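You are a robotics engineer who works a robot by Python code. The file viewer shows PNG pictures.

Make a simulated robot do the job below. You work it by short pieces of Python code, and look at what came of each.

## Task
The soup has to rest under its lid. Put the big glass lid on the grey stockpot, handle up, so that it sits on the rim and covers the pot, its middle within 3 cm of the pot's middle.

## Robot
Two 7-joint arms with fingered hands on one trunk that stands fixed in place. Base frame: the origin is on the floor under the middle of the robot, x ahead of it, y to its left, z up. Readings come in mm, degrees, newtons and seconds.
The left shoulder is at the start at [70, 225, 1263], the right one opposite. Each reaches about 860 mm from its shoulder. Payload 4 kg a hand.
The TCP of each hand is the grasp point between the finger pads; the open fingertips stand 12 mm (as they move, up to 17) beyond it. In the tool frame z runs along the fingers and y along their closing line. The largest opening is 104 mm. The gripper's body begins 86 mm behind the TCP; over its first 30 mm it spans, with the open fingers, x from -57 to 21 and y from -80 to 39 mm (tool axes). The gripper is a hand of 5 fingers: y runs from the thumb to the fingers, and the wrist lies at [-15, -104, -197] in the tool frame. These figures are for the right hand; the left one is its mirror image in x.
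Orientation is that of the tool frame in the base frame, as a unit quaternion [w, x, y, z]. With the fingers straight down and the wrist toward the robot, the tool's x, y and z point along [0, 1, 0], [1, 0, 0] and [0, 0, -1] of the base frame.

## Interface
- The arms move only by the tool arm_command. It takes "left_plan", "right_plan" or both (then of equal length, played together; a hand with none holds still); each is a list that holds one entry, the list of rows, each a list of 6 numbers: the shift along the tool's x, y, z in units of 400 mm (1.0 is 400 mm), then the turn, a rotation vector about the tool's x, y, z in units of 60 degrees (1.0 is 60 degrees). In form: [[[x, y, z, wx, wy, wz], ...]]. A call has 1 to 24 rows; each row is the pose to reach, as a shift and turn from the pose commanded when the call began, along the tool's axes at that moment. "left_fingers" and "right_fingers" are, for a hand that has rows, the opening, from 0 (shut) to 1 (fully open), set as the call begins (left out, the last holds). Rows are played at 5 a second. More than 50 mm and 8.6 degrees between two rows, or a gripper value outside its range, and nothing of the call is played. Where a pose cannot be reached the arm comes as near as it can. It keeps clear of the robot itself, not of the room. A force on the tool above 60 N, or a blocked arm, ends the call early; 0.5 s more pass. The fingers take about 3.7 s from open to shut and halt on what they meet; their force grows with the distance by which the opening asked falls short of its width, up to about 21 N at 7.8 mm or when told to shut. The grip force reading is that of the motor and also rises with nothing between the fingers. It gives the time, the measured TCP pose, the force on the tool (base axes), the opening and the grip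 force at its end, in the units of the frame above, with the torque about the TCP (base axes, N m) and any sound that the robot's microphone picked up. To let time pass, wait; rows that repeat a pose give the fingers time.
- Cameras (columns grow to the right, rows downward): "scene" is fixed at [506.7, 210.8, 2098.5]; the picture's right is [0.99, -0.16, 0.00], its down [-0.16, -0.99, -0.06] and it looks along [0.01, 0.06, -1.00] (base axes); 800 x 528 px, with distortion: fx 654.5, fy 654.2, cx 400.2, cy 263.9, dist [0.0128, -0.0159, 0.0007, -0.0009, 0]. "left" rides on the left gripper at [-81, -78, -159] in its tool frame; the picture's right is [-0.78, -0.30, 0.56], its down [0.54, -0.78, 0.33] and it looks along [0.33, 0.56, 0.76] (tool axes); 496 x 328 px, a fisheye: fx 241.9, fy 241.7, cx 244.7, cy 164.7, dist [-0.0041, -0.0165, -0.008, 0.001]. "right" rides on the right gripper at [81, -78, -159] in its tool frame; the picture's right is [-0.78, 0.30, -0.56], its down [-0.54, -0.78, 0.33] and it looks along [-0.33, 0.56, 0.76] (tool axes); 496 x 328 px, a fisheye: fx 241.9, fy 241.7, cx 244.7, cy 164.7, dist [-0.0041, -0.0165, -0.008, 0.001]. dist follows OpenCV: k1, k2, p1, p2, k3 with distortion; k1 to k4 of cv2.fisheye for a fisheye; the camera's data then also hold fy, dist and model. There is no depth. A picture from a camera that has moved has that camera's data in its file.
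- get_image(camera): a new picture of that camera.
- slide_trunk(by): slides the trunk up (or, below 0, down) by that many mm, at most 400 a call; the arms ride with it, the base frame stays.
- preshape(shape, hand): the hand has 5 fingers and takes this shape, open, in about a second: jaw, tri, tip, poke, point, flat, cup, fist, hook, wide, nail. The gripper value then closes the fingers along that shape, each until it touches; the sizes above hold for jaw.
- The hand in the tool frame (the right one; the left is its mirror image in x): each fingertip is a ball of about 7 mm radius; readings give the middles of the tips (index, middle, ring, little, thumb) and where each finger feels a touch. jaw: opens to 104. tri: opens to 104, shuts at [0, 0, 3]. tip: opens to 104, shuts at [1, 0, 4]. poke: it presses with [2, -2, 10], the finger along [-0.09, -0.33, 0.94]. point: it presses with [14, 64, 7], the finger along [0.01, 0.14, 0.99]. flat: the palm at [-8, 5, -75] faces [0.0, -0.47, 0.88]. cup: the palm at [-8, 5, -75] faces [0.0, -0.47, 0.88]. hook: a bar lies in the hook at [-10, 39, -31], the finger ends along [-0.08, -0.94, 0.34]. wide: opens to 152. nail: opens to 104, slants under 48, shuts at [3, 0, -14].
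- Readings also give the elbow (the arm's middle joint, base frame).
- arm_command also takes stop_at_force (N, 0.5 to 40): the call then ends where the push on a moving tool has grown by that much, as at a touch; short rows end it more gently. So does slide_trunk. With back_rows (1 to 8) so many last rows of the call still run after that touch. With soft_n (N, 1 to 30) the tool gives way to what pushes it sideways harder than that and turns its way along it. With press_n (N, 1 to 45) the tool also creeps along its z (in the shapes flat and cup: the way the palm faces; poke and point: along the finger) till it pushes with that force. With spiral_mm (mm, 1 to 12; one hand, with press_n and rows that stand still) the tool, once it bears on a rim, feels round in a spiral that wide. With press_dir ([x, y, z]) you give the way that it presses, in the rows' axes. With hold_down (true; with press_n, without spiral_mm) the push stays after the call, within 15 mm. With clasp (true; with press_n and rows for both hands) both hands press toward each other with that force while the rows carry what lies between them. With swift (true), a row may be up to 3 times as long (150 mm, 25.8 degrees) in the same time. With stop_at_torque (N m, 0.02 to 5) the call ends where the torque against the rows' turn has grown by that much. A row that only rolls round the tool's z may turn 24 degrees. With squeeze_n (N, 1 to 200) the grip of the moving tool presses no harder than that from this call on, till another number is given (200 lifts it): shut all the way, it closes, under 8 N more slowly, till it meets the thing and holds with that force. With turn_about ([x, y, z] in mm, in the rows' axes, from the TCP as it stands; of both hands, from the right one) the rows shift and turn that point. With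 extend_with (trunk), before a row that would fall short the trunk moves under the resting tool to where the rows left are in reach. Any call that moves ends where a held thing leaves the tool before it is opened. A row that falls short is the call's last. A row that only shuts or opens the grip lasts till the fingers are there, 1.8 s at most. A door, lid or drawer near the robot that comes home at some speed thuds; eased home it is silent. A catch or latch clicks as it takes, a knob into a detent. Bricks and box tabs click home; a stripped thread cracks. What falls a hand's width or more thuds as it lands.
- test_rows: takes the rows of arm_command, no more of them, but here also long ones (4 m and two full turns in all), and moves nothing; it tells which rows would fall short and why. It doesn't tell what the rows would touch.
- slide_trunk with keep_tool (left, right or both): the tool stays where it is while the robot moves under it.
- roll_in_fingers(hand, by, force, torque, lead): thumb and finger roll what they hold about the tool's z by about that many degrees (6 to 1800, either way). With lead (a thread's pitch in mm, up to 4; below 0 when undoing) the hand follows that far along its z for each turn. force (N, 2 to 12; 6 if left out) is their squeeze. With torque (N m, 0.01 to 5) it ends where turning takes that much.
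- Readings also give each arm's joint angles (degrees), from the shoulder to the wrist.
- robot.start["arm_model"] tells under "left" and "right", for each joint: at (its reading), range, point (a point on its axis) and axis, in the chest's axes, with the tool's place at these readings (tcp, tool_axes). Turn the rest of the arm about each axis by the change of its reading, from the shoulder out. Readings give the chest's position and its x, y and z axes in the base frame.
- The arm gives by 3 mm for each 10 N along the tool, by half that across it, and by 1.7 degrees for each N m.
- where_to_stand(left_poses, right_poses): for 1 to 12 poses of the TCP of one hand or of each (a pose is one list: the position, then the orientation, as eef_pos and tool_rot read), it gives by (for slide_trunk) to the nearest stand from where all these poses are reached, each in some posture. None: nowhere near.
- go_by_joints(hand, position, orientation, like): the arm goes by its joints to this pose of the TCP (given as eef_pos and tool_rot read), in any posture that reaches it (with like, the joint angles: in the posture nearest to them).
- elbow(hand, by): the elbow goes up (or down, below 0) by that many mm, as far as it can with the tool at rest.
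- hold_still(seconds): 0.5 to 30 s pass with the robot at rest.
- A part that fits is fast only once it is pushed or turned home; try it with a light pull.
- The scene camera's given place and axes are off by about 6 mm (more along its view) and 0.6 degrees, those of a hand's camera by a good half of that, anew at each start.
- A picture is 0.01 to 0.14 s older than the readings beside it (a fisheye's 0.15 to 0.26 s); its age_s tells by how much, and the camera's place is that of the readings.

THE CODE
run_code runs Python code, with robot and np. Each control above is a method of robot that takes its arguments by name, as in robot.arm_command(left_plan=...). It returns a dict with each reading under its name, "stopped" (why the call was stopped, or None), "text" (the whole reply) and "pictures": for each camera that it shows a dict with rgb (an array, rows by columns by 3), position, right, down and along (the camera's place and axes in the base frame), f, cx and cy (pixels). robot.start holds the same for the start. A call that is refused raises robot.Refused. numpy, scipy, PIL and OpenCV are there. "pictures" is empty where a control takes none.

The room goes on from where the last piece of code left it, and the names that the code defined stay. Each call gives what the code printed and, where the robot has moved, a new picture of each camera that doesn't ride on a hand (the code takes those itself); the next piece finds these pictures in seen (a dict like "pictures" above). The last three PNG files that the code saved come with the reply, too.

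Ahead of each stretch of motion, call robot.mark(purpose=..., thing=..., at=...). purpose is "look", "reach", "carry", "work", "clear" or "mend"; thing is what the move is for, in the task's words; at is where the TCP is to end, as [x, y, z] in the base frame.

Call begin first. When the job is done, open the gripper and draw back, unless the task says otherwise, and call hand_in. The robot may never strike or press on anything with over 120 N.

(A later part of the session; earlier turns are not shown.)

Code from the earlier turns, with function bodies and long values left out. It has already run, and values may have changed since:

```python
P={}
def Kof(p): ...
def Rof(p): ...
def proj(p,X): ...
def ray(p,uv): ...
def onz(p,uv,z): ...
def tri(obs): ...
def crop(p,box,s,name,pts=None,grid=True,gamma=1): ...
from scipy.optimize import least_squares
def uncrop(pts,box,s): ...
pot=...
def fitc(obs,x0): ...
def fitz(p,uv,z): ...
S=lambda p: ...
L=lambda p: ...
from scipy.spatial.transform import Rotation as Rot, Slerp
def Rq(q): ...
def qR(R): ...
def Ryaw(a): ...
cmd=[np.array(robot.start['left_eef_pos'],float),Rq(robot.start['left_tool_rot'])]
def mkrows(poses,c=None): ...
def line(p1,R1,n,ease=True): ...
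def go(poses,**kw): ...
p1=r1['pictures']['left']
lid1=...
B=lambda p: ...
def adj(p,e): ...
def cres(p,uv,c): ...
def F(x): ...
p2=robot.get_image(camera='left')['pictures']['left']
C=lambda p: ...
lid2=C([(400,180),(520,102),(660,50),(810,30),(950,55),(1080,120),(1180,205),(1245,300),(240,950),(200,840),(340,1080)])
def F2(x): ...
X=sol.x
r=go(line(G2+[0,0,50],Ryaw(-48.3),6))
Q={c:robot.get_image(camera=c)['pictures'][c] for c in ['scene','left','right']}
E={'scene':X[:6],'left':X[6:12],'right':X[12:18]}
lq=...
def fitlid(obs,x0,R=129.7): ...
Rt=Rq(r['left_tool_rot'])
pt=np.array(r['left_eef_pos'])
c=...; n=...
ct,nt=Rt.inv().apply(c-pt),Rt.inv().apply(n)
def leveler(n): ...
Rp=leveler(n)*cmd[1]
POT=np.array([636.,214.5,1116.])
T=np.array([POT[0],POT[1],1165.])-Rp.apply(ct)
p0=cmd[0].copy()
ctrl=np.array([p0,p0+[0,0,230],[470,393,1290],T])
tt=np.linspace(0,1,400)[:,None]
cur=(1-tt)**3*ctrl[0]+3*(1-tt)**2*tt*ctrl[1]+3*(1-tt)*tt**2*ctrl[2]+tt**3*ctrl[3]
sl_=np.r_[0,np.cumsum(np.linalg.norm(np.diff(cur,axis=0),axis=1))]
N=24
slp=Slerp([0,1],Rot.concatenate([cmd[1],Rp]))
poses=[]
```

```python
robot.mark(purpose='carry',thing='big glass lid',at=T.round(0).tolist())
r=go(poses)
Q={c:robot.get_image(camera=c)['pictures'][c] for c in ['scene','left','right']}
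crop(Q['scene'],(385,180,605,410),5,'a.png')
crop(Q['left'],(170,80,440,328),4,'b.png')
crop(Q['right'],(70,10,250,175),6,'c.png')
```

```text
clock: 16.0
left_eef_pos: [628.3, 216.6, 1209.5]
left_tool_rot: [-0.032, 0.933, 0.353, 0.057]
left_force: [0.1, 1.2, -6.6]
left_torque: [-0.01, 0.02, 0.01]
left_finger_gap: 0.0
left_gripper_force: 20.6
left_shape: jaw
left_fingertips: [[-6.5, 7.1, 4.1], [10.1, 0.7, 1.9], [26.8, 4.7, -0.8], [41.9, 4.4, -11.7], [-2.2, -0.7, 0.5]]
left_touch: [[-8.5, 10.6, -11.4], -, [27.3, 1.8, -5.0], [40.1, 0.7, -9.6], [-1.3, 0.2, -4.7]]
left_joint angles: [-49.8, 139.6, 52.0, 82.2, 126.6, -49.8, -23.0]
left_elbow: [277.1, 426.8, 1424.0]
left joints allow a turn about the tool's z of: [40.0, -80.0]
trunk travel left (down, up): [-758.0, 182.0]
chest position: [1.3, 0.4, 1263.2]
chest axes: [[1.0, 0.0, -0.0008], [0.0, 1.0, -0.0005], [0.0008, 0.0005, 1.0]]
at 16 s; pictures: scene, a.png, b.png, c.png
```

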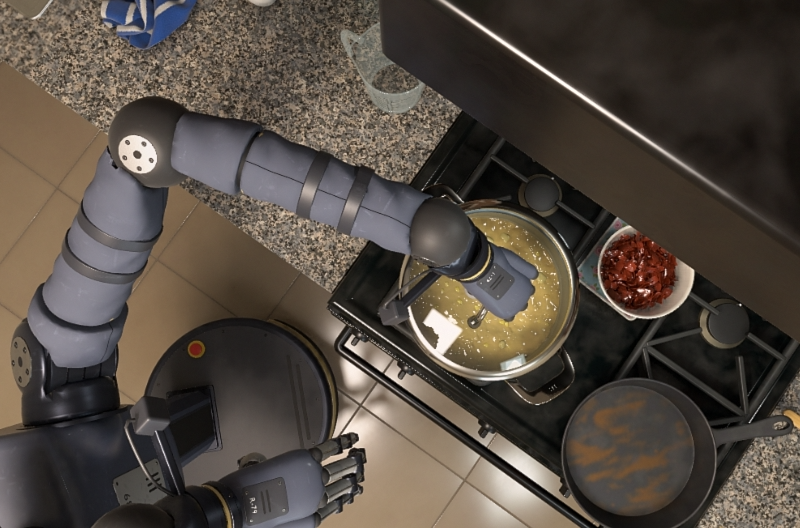

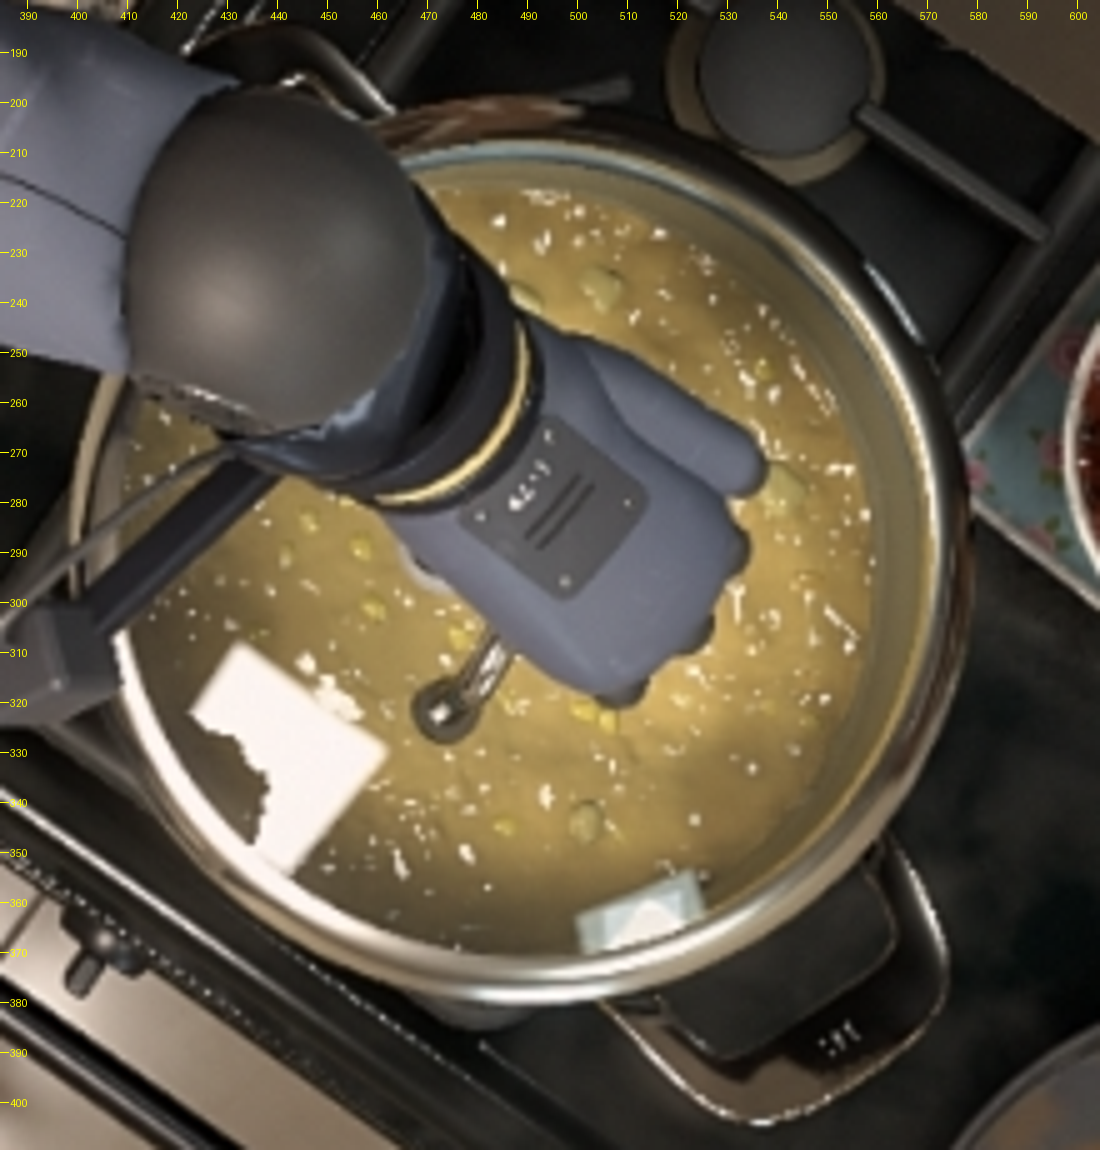

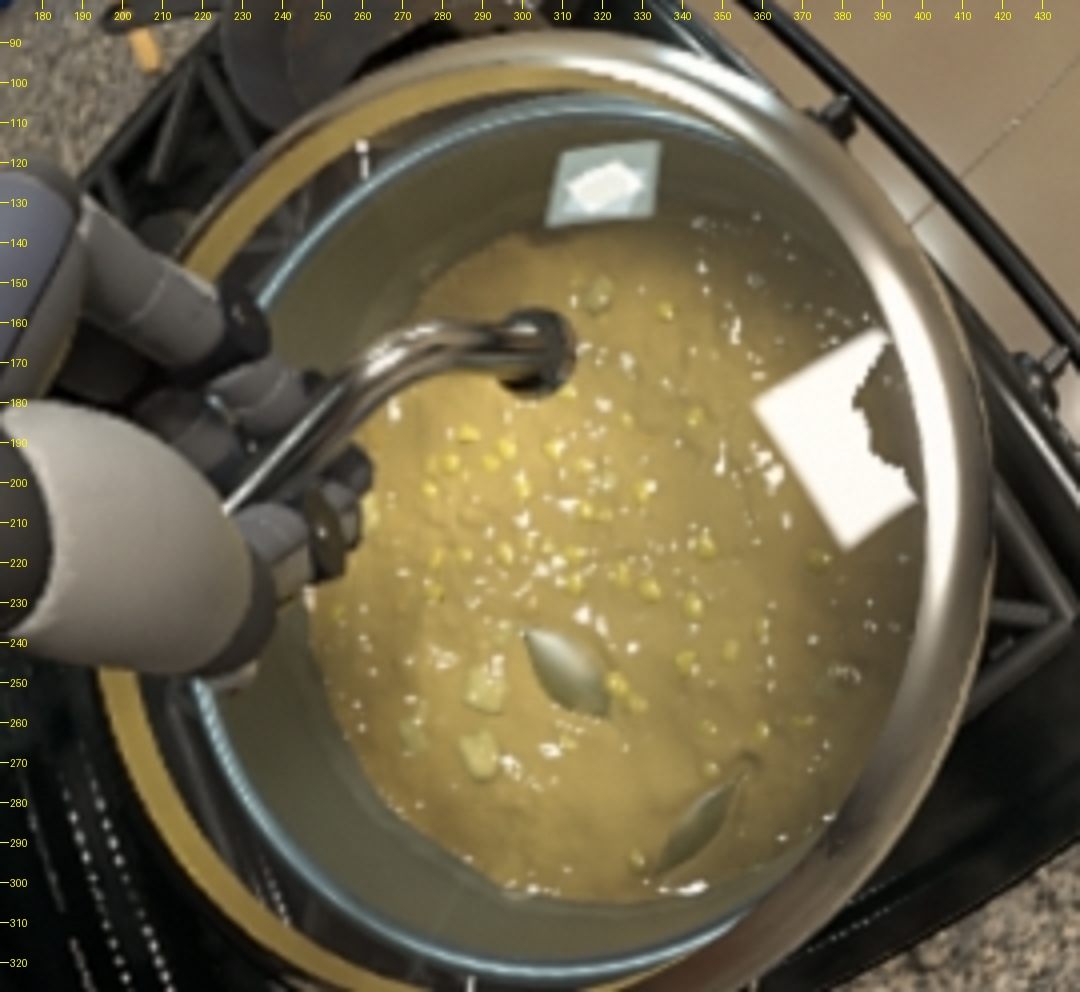

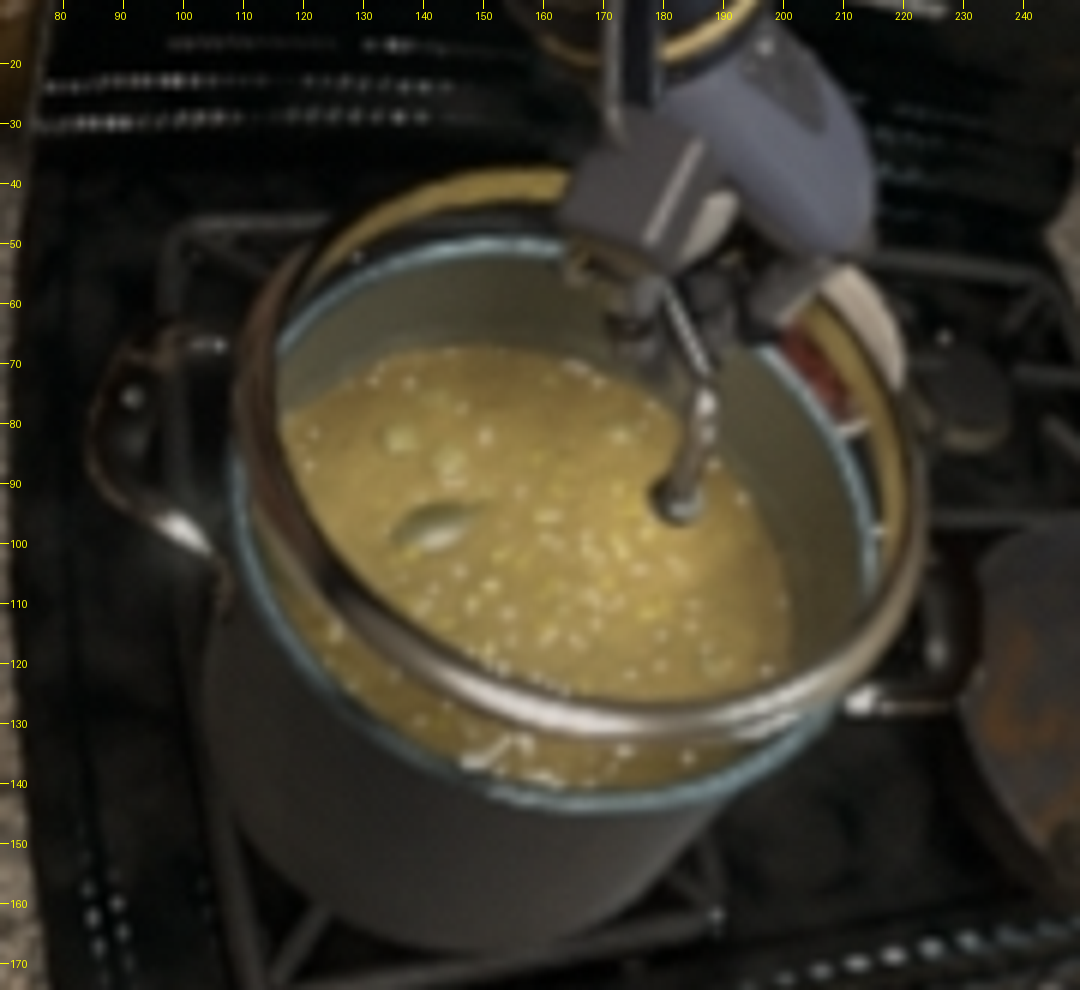

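```python
lq={'scene':uncrop([(400,112),(520,95),(660,118),(790,183),(900,290),(960,440),(972,570),(940,730),(860,865),(710,970),(540,1006),(380,982),(230,895),(125,760),(66,540),(90,400)],(385,180),5),
'left':uncrop([(182,245),(287,128),(420,53),(570,30),(700,52),(820,120),(918,230),(978,370),(996,510),(975,670),(910,810),(800,935),(100,700),(143,820),(215,925)],(170,80),4),
'right':uncrop([(520,166),(400,190),(300,255),(240,360),(245,470),(290,580),(380,668),(500,720),(640,742),(780,730),(880,665),(925,560),(925,460),(890,360),(840,295)],(70,10),6)}
potl=uncrop([(262,302),(330,212),(420,148),(520,113),(620,107),(710,128),(200,690),(232,780),(290,865),(380,932),(480,966),(570,972),(660,953),(730,918)],(170,80),4)
Rt=Rq(r['left_tool_rot']); pt=np.array(r['left_eef_pos'])
for cs in [('left',),('right',),('scene','left'),('scene','right'),('scene','left','right')]:
    c,n,e=fitlid([(adj(Q[k],E[k]),lq[k]) for k in cs],[636,214,1165,0,0])
    pc,pn,pe=fitlid([(adj(Q[k] if k=='left' else P[k],E[k]),potl if k=='left' else pot[k]) for k in cs],[636,214,1116,0,0],R=126.3)
    print(cs,'lid',c,n,round(e,2),'pot',pc,pn,round(pe,2),'diff',pc-c)
print(Q['right']['position'],P['right']['position'])
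```

```text
('left',) lid [ 632.47   214.526 1165.571] [-0.015  0.001  1.   ] 0.45 pot [ 640.253  214.276 1124.207] [0.04  0.01  0.999] 0.39 diff [  7.784  -0.25  -41.365]
('right',) lid [ 636.081  216.729 1161.356] [-0.022  0.041  0.999] 0.68 pot [ 636.514  214.215 1115.377] [-0.   -0.01  1.  ] 0.25 diff [  0.433  -2.514 -45.979]
('scene', 'left') lid [ 632.494  218.217 1167.841] [0.009 0.03  1.   ] 1.16 pot [ 635.873  213.99  1122.607] [-0.01   0.009  1.   ] 1.05 diff [  3.379  -4.227 -45.235]
('scene', 'right') lid [ 633.208  219.043 1164.58 ] [-0.015  0.045  0.999] 1.08 pot [ 636.019  214.335 1115.93 ] [ 0.003 -0.001  1.   ] 0.64 diff [  2.812  -4.709 -48.65 ]
('scene', 'left', 'right') lid [ 632.413  217.681 1166.518] [-0.006  0.03   1.   ] 1.19 pot [ 635.35   213.835 1121.202] [-0.013  0.006  1.   ] 1.26 diff [  2.937  -3.846 -45.316]
[ 288.7  155.4 1537.3] [ 287.   154.6 1537.3]
at 16 s; pictures: none, as the robot has not moved
```

```python
n_=np.array([-0.005,0.022,1.]); n_/=np.linalg.norm(n_)
R2=leveler(n_)*cmd[1]
base=cmd[0]+np.array([3.3,-3.3,0])+cmd[1].apply(ct)-R2.apply(ct)
poses=line(base+[0,0,-20],R2,5,ease=False)
for dz in [24,28,31,34,36,38,40,42,44,46,48,50,52]: poses.append((base+[0,0,-dz],R2))
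robot.mark(purpose='carry',thing='big glass lid',at=(base+[0,0,-42]).round(0).tolist())
r=go(poses,stop_at_force=5)
Q={c:robot.get_image(camera=c)['pictures'][c] for c in ['scene','left','right']}
crop(Q['scene'],(385,180,605,410),5,'a.png')
crop(Q['left'],(170,80,440,328),4,'b.png')
crop(Q['right'],(70,10,250,175),6,'c.png')
```

```text
clock: 19.9
left_eef_pos: [632.6, 212.1, 1165.5]
left_tool_rot: [-0.046, 0.933, 0.352, 0.06]
left_force: [-0.2, -0.5, -4.0]
left_torque: [-0.04, 0.04, -0.01]
left_finger_gap: 0.0
left_gripper_force: 20.4
left_shape: jaw
left_fingertips: [[-6.5, 7.1, 4.1], [10.1, 0.7, 1.9], [25.4, 5.6, -0.2], [41.7, 5.4, -12.2], [-1.2, -0.4, 1.5]]
left_touch: [[-9.8, 11.4, -13.0], -, [26.7, 2.8, -5.4], [40.4, 1.2, -9.7], [-0.4, 1.2, -4.9]]
left_joint angles: [-52.9, 140.6, 49.9, 84.3, 123.5, -44.7, -21.2]
left_elbow: [287.8, 421.1, 1412.3]
left joints allow a turn about the tool's z of: [40.0, -80.0]
trunk travel left (down, up): [-758.0, 182.0]
chest position: [1.1, 0.4, 1263.2]
chest axes: [[1.0, 0.0001, -0.0006], [-0.0001, 1.0, -0.0005], [0.0006, 0.0005, 1.0]]
stopped in row 17 (left hand): the force on the tool changed by as much as was asked; the commanded pose now lies on the row's line, as far along as the tool got
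at 20 s; pictures: scene, a.png, b.png, c.png
```

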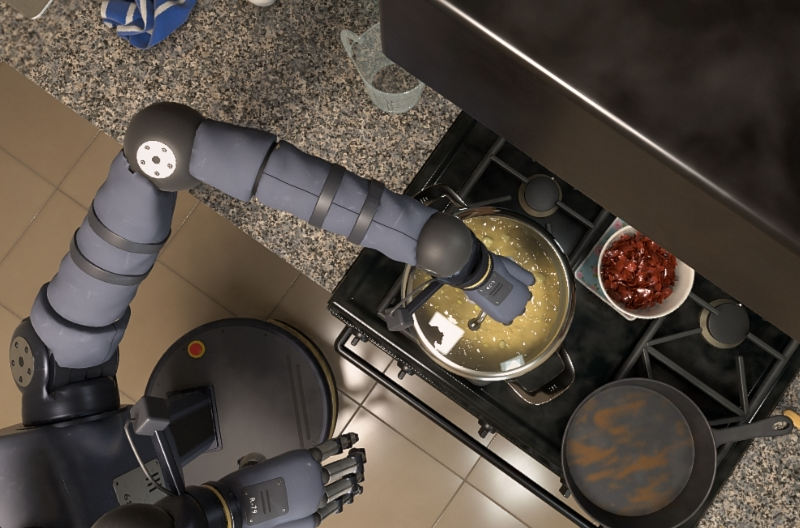

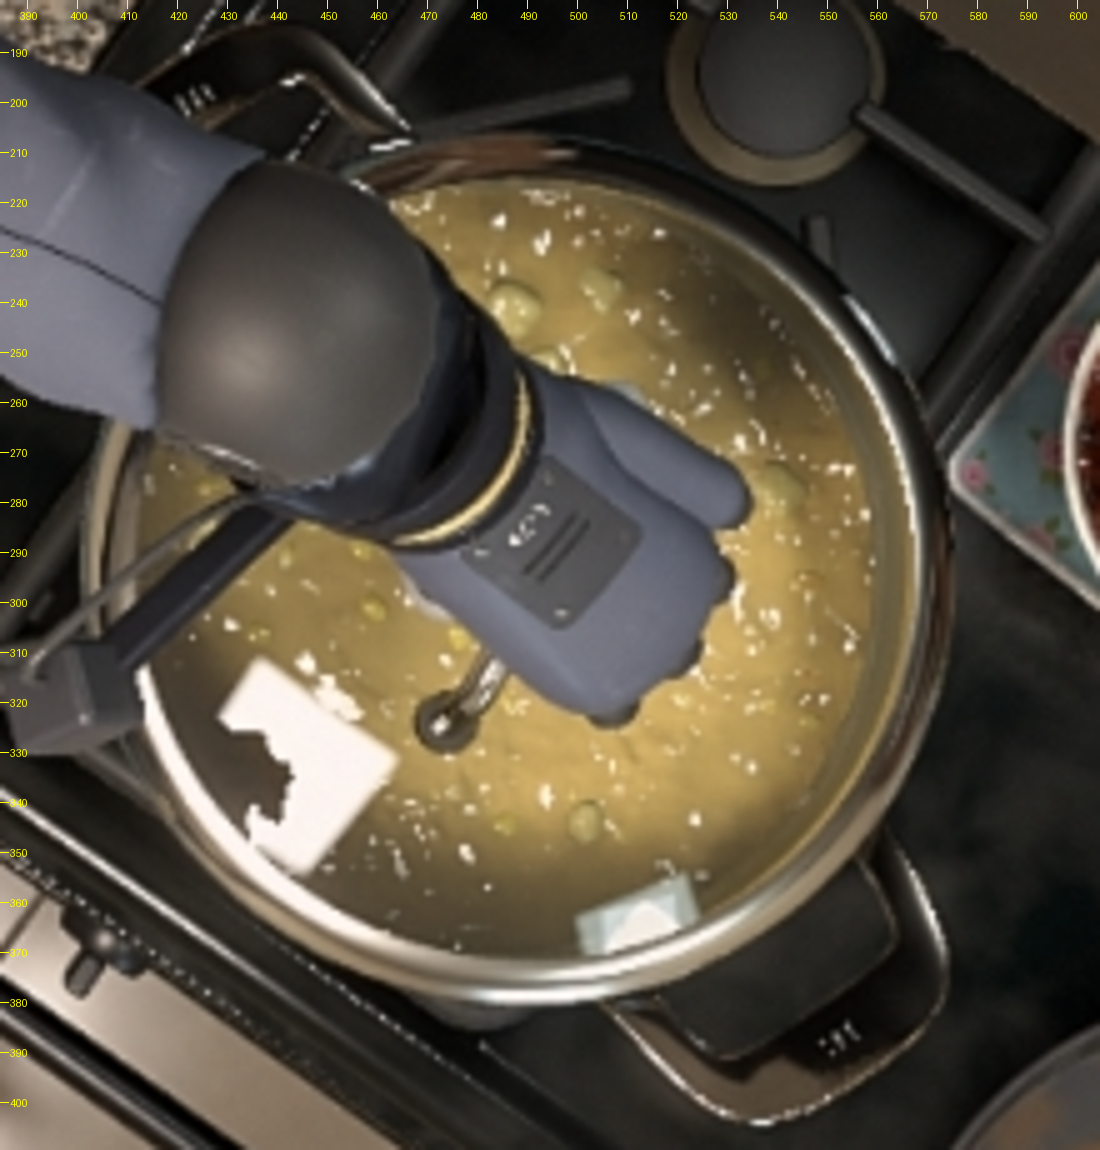

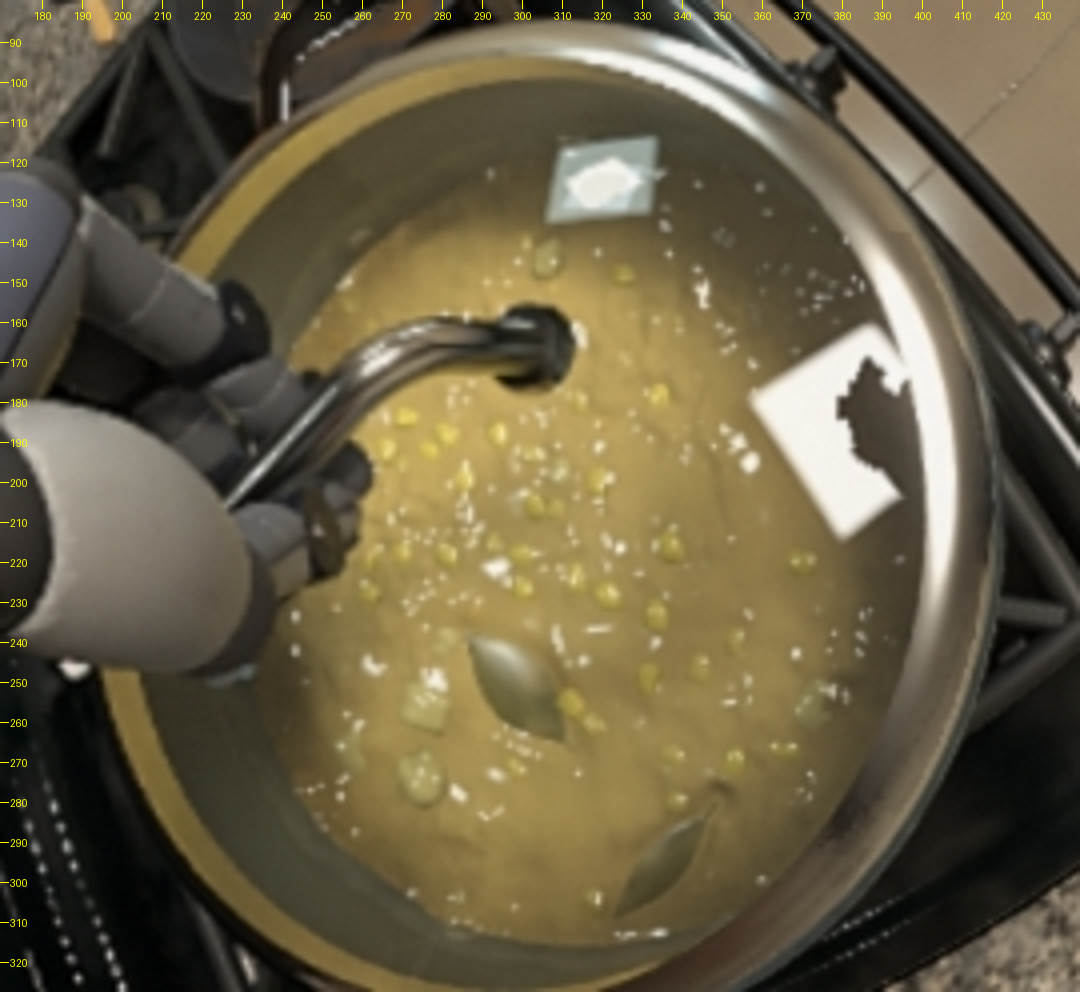

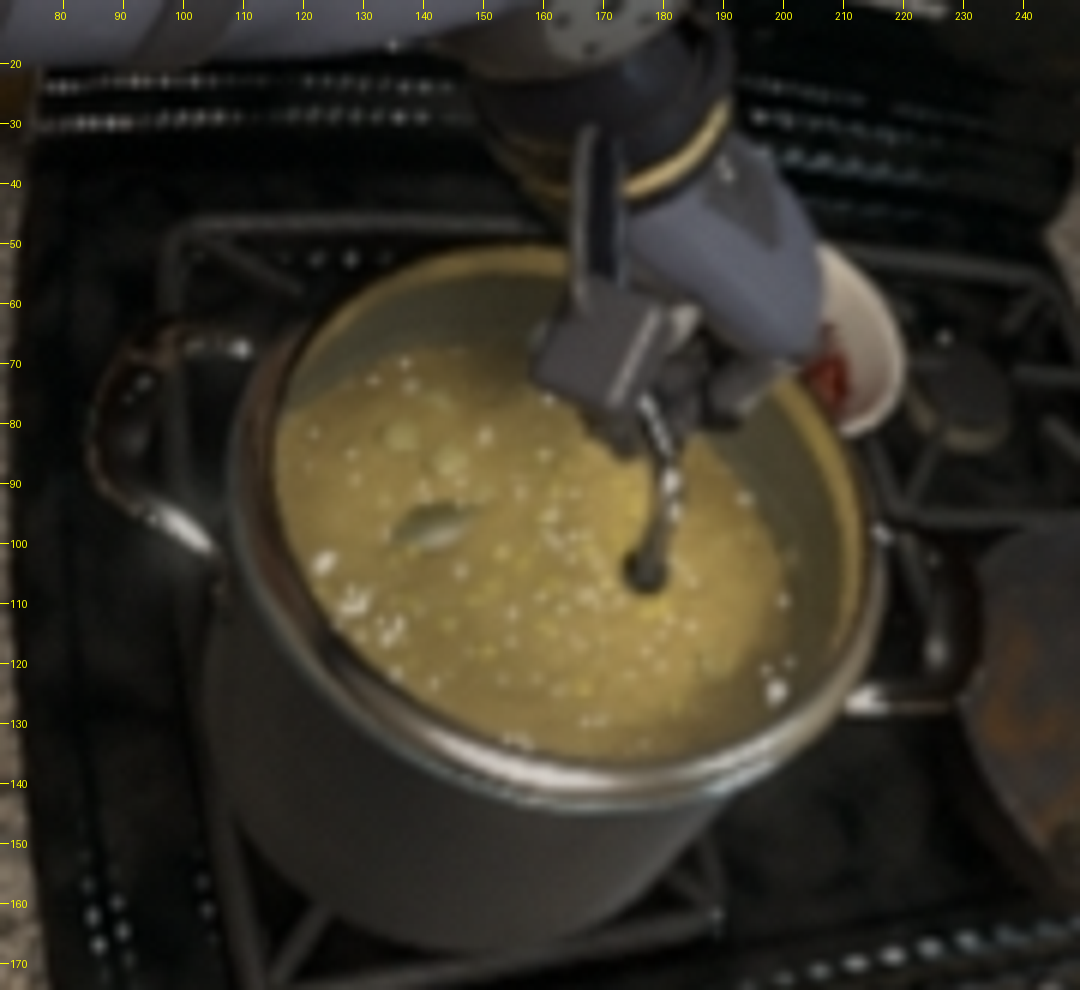

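```python
END=np.array([500.,350.,1290.])
robot.mark(purpose='clear',thing='big glass lid',at=END.tolist())
r=go([(cmd[0].copy(),cmd[1])],left_fingers=0.45)
if r['left_finger_gap']>30 and not r['stopped']:
    p0=cmd[0].copy(); ctrl=np.array([p0,p0+[0,0,90],p0+[-20,20,120],END]); poses=[]; N=12
    for i in range(1,N+1):
        t=(1-np.cos(np.pi*i/N))/2
        poses.append(((1-t)**3*ctrl[0]+3*(1-t)**2*t*ctrl[1]+3*(1-t)*t**2*ctrl[2]+t**3*ctrl[3],cmd[1]))
    r=go(poses,left_fingers=1.0)
Q={c:robot.get_image(camera=c)['pictures'][c] for c in ['scene','left','right']}
crop(Q['scene'],(385,180,605,410),5,'a.png')
crop(Q['left'],(0,0,496,328),3,'b.png',grid=False)
crop(Q['right'],(70,10,250,175),6,'c.png')
```

```text
clock: 22.4
left_eef_pos: [630.9, 210.7, 1166.1]
left_tool_rot: [-0.044, 0.933, 0.352, 0.061]
left_force: [0.0, 0.6, -0.5]
left_mean force: [0.06, 0.16, -0.44]
left_torque: [-0.01, 0.01, 0.0]
left_finger_gap: 46.7
left_gripper_force: 0.0
left_shape: jaw
left_fingertips: [[-6.1, 29.4, 3.4], [10.5, 29.8, 3.7], [27.1, 30.6, -0.4], [43.0, 33.1, -12.1], [0.5, -31.4, 3.3]]
left_joint angles: [-53.1, 140.6, 49.9, 84.2, 123.5, -44.5, -21.2]
left_elbow: [290.1, 420.4, 1410.5]
left joints allow a turn about the tool's z of: [40.0, -80.0]
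trunk travel left (down, up): [-758.0, 182.0]
chest position: [0.3, 0.9, 1263.1]
chest axes: [[1.0, 0.0, -0.0002], [0.0, 1.0, -0.0001], [0.0002, 0.0001, 1.0]]
clock: 25.3
left_eef_pos: [501.5, 349.8, 1288.1]
left_tool_rot: [-0.045, 0.933, 0.352, 0.061]
left_force: [0.1, -0.2, -0.1]
left_torque: [0.01, 0.0, -0.02]
left_finger_gap: 95.1
left_gripper_force: 0.1
left_shape: jaw
left_fingertips: [[-5.8, 58.5, 3.2], [10.6, 59.3, 4.3], [28.1, 59.4, 1.2], [42.7, 57.1, -19.2], [-0.7, -59.2, 1.0]]
left_joint angles: [-26.7, 115.1, 49.1, 94.6, 122.6, -71.9, -27.4]
left_elbow: [150.7, 516.6, 1395.5]
left joints allow a turn about the tool's z of: [90.0, -150.0]
trunk travel left (down, up): [-758.0, 182.0]
chest position: [0.2, 0.9, 1263.1]
chest axes: [[1.0, -0.0001, -0.0002], [0.0001, 1.0, -0.0001], [0.0002, 0.0001, 1.0]]
at 26 s; pictures: scene, a.png, b.png, c.png
```

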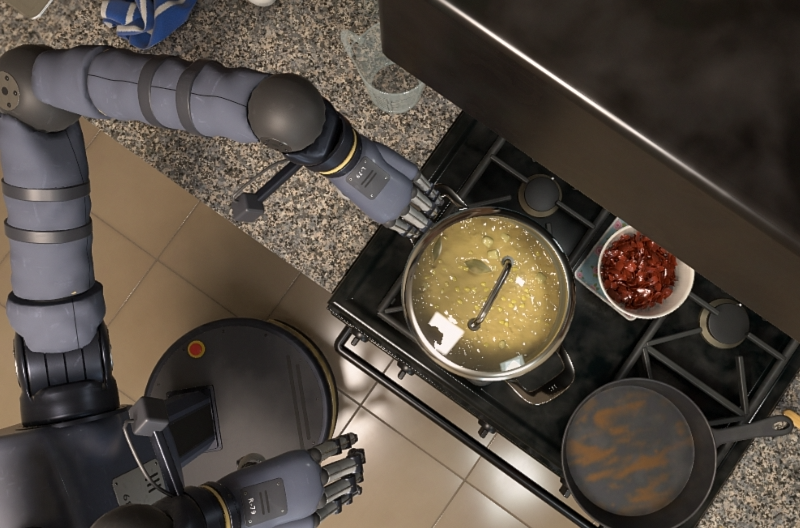

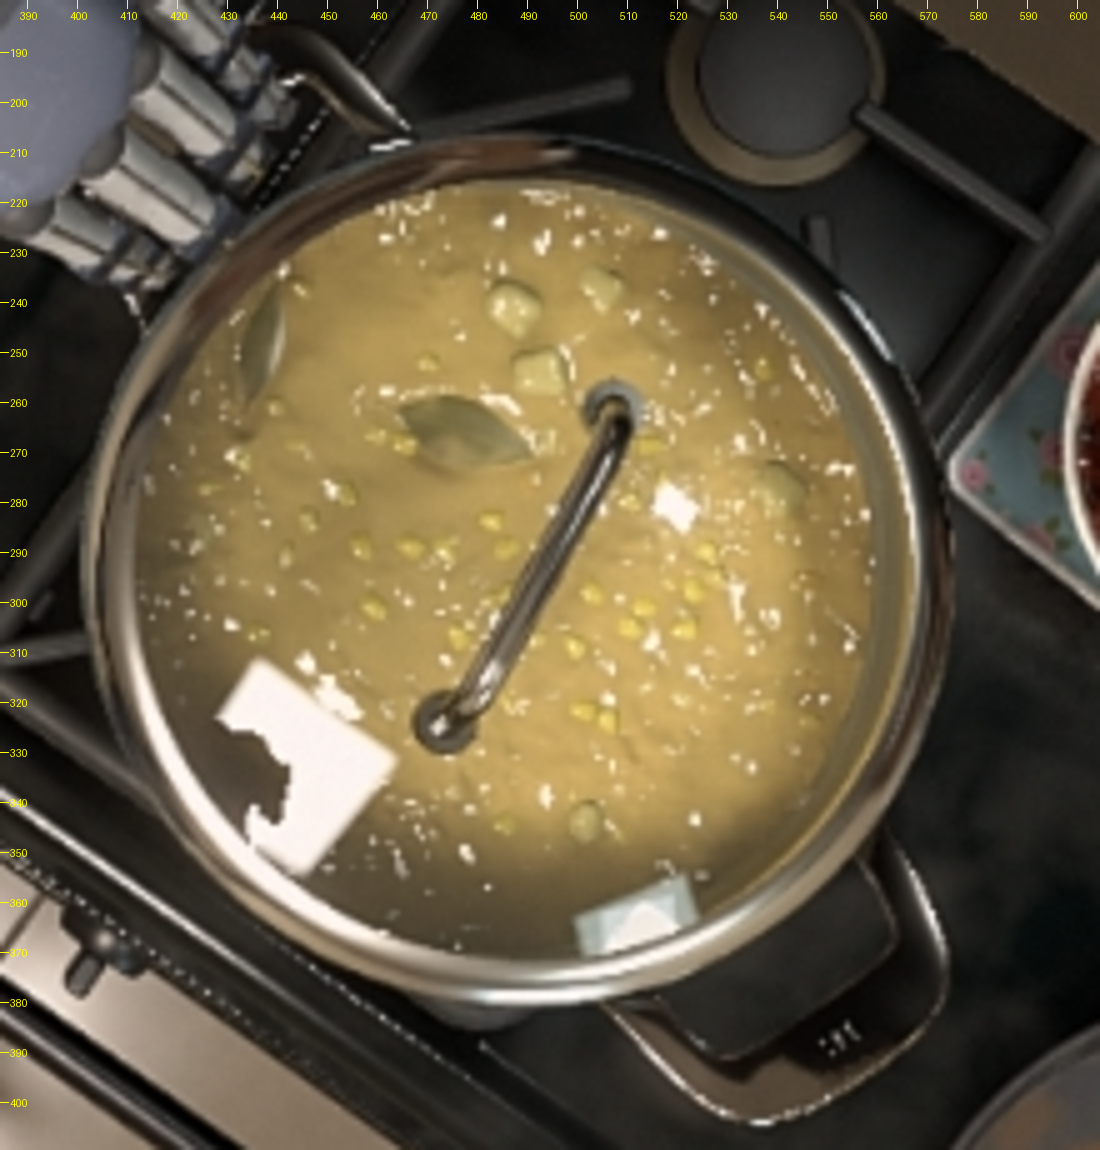

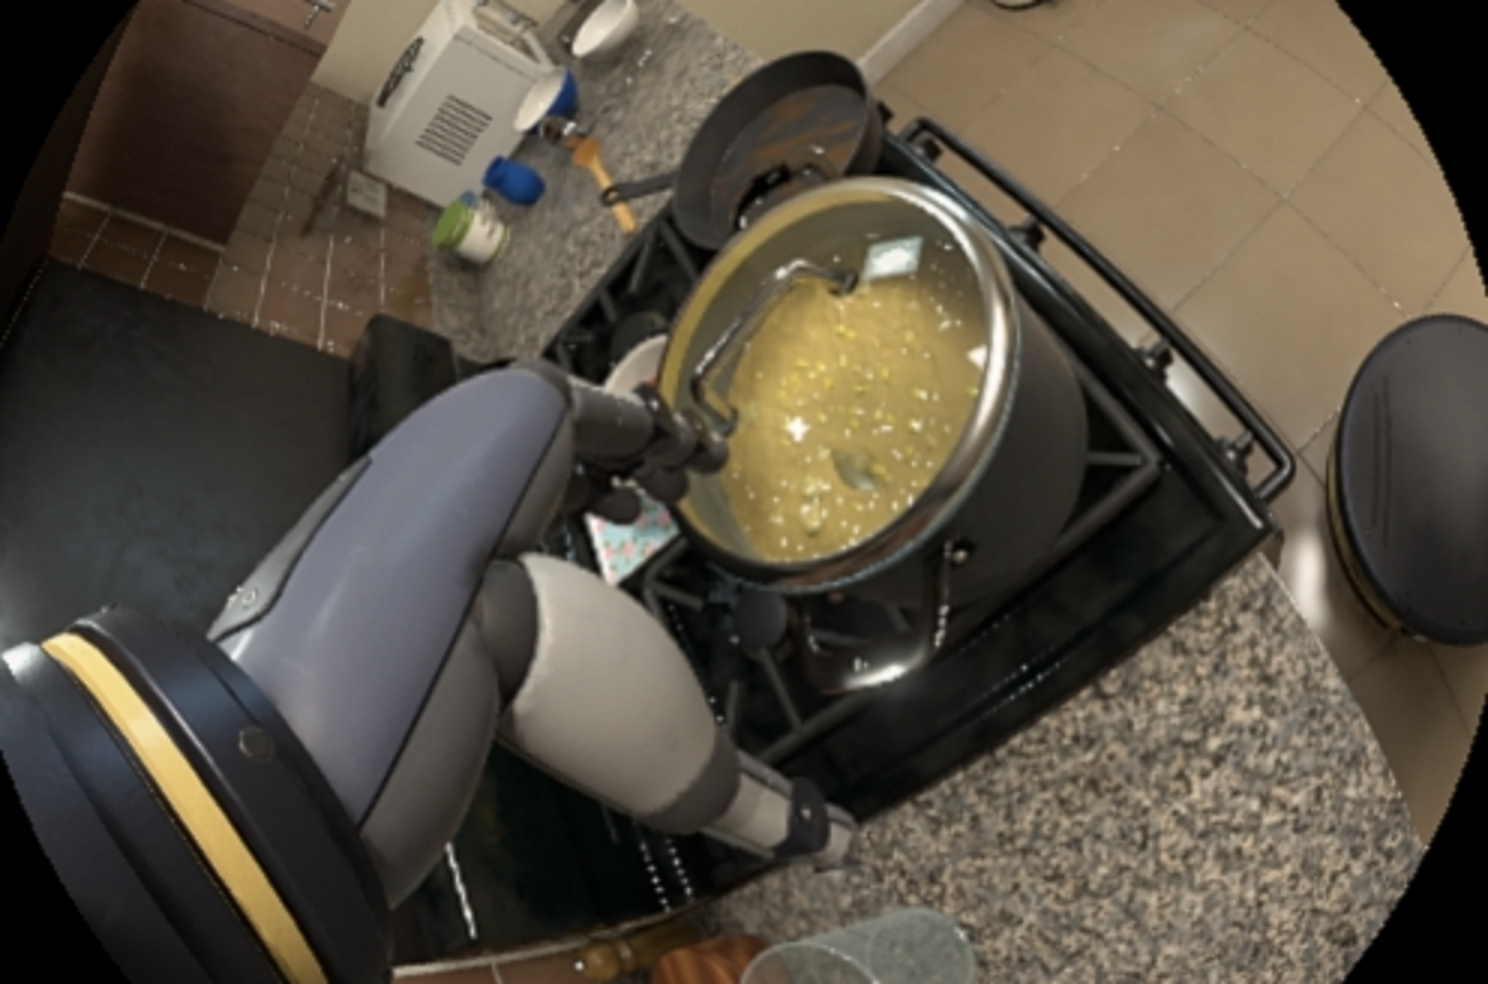

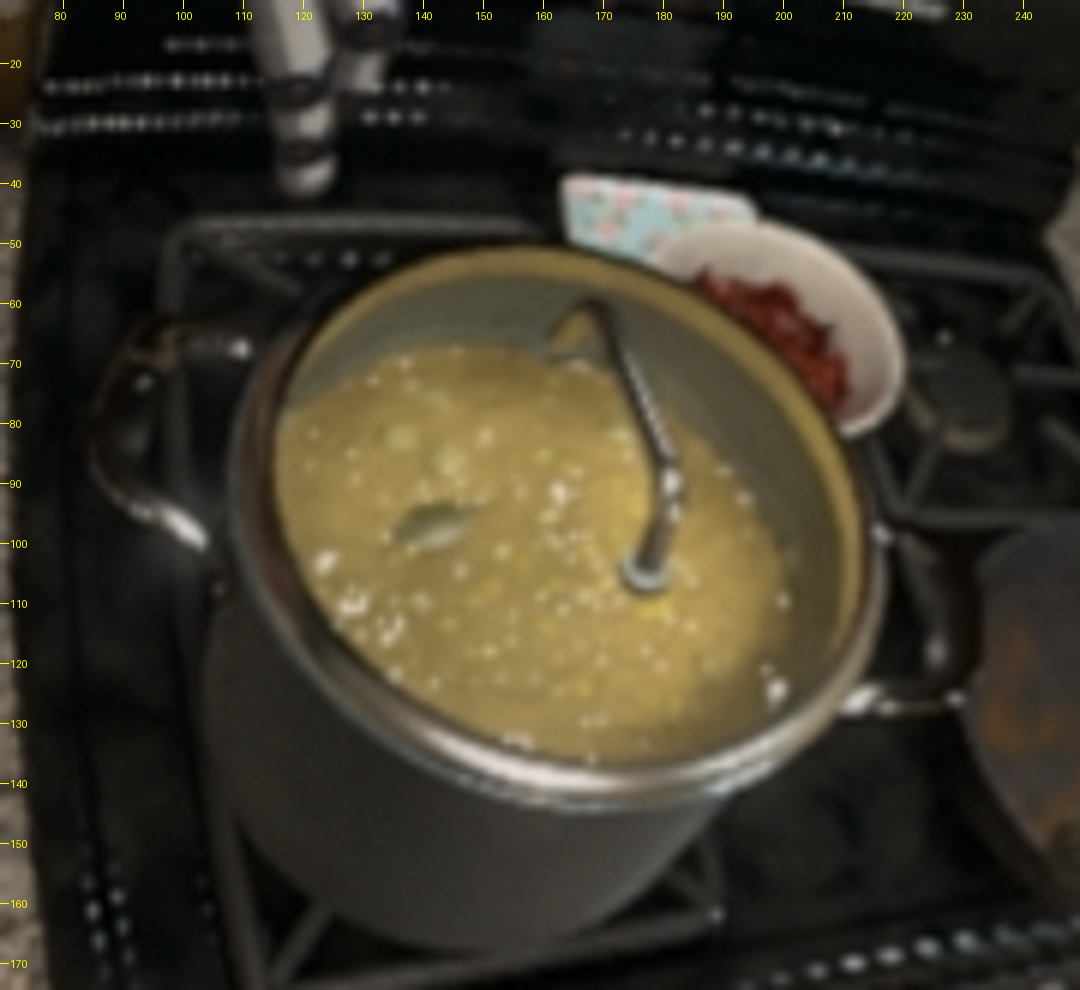

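```python
ls=uncrop([(515,132),(680,165),(830,280),(925,410),(955,570),(920,745),(840,870),(690,972),(520,1006),(360,975),(210,875),(112,730),(80,570),(120,385),(215,255),(350,168)],(385,180),5)
cc=fitz(adj(Q['scene'],E['scene']),ls,1121); print(cc,'offset',np.linalg.norm(cc[0][:2]-POT[:2]))
```

```text
(array([636.5, 214. , 130.8]), np.float64(0.73)) offset 0.7071067811865476
at 26 s; pictures: none, as the robot has not moved
```

Request:
hand_in()

```text
Handed in.
```

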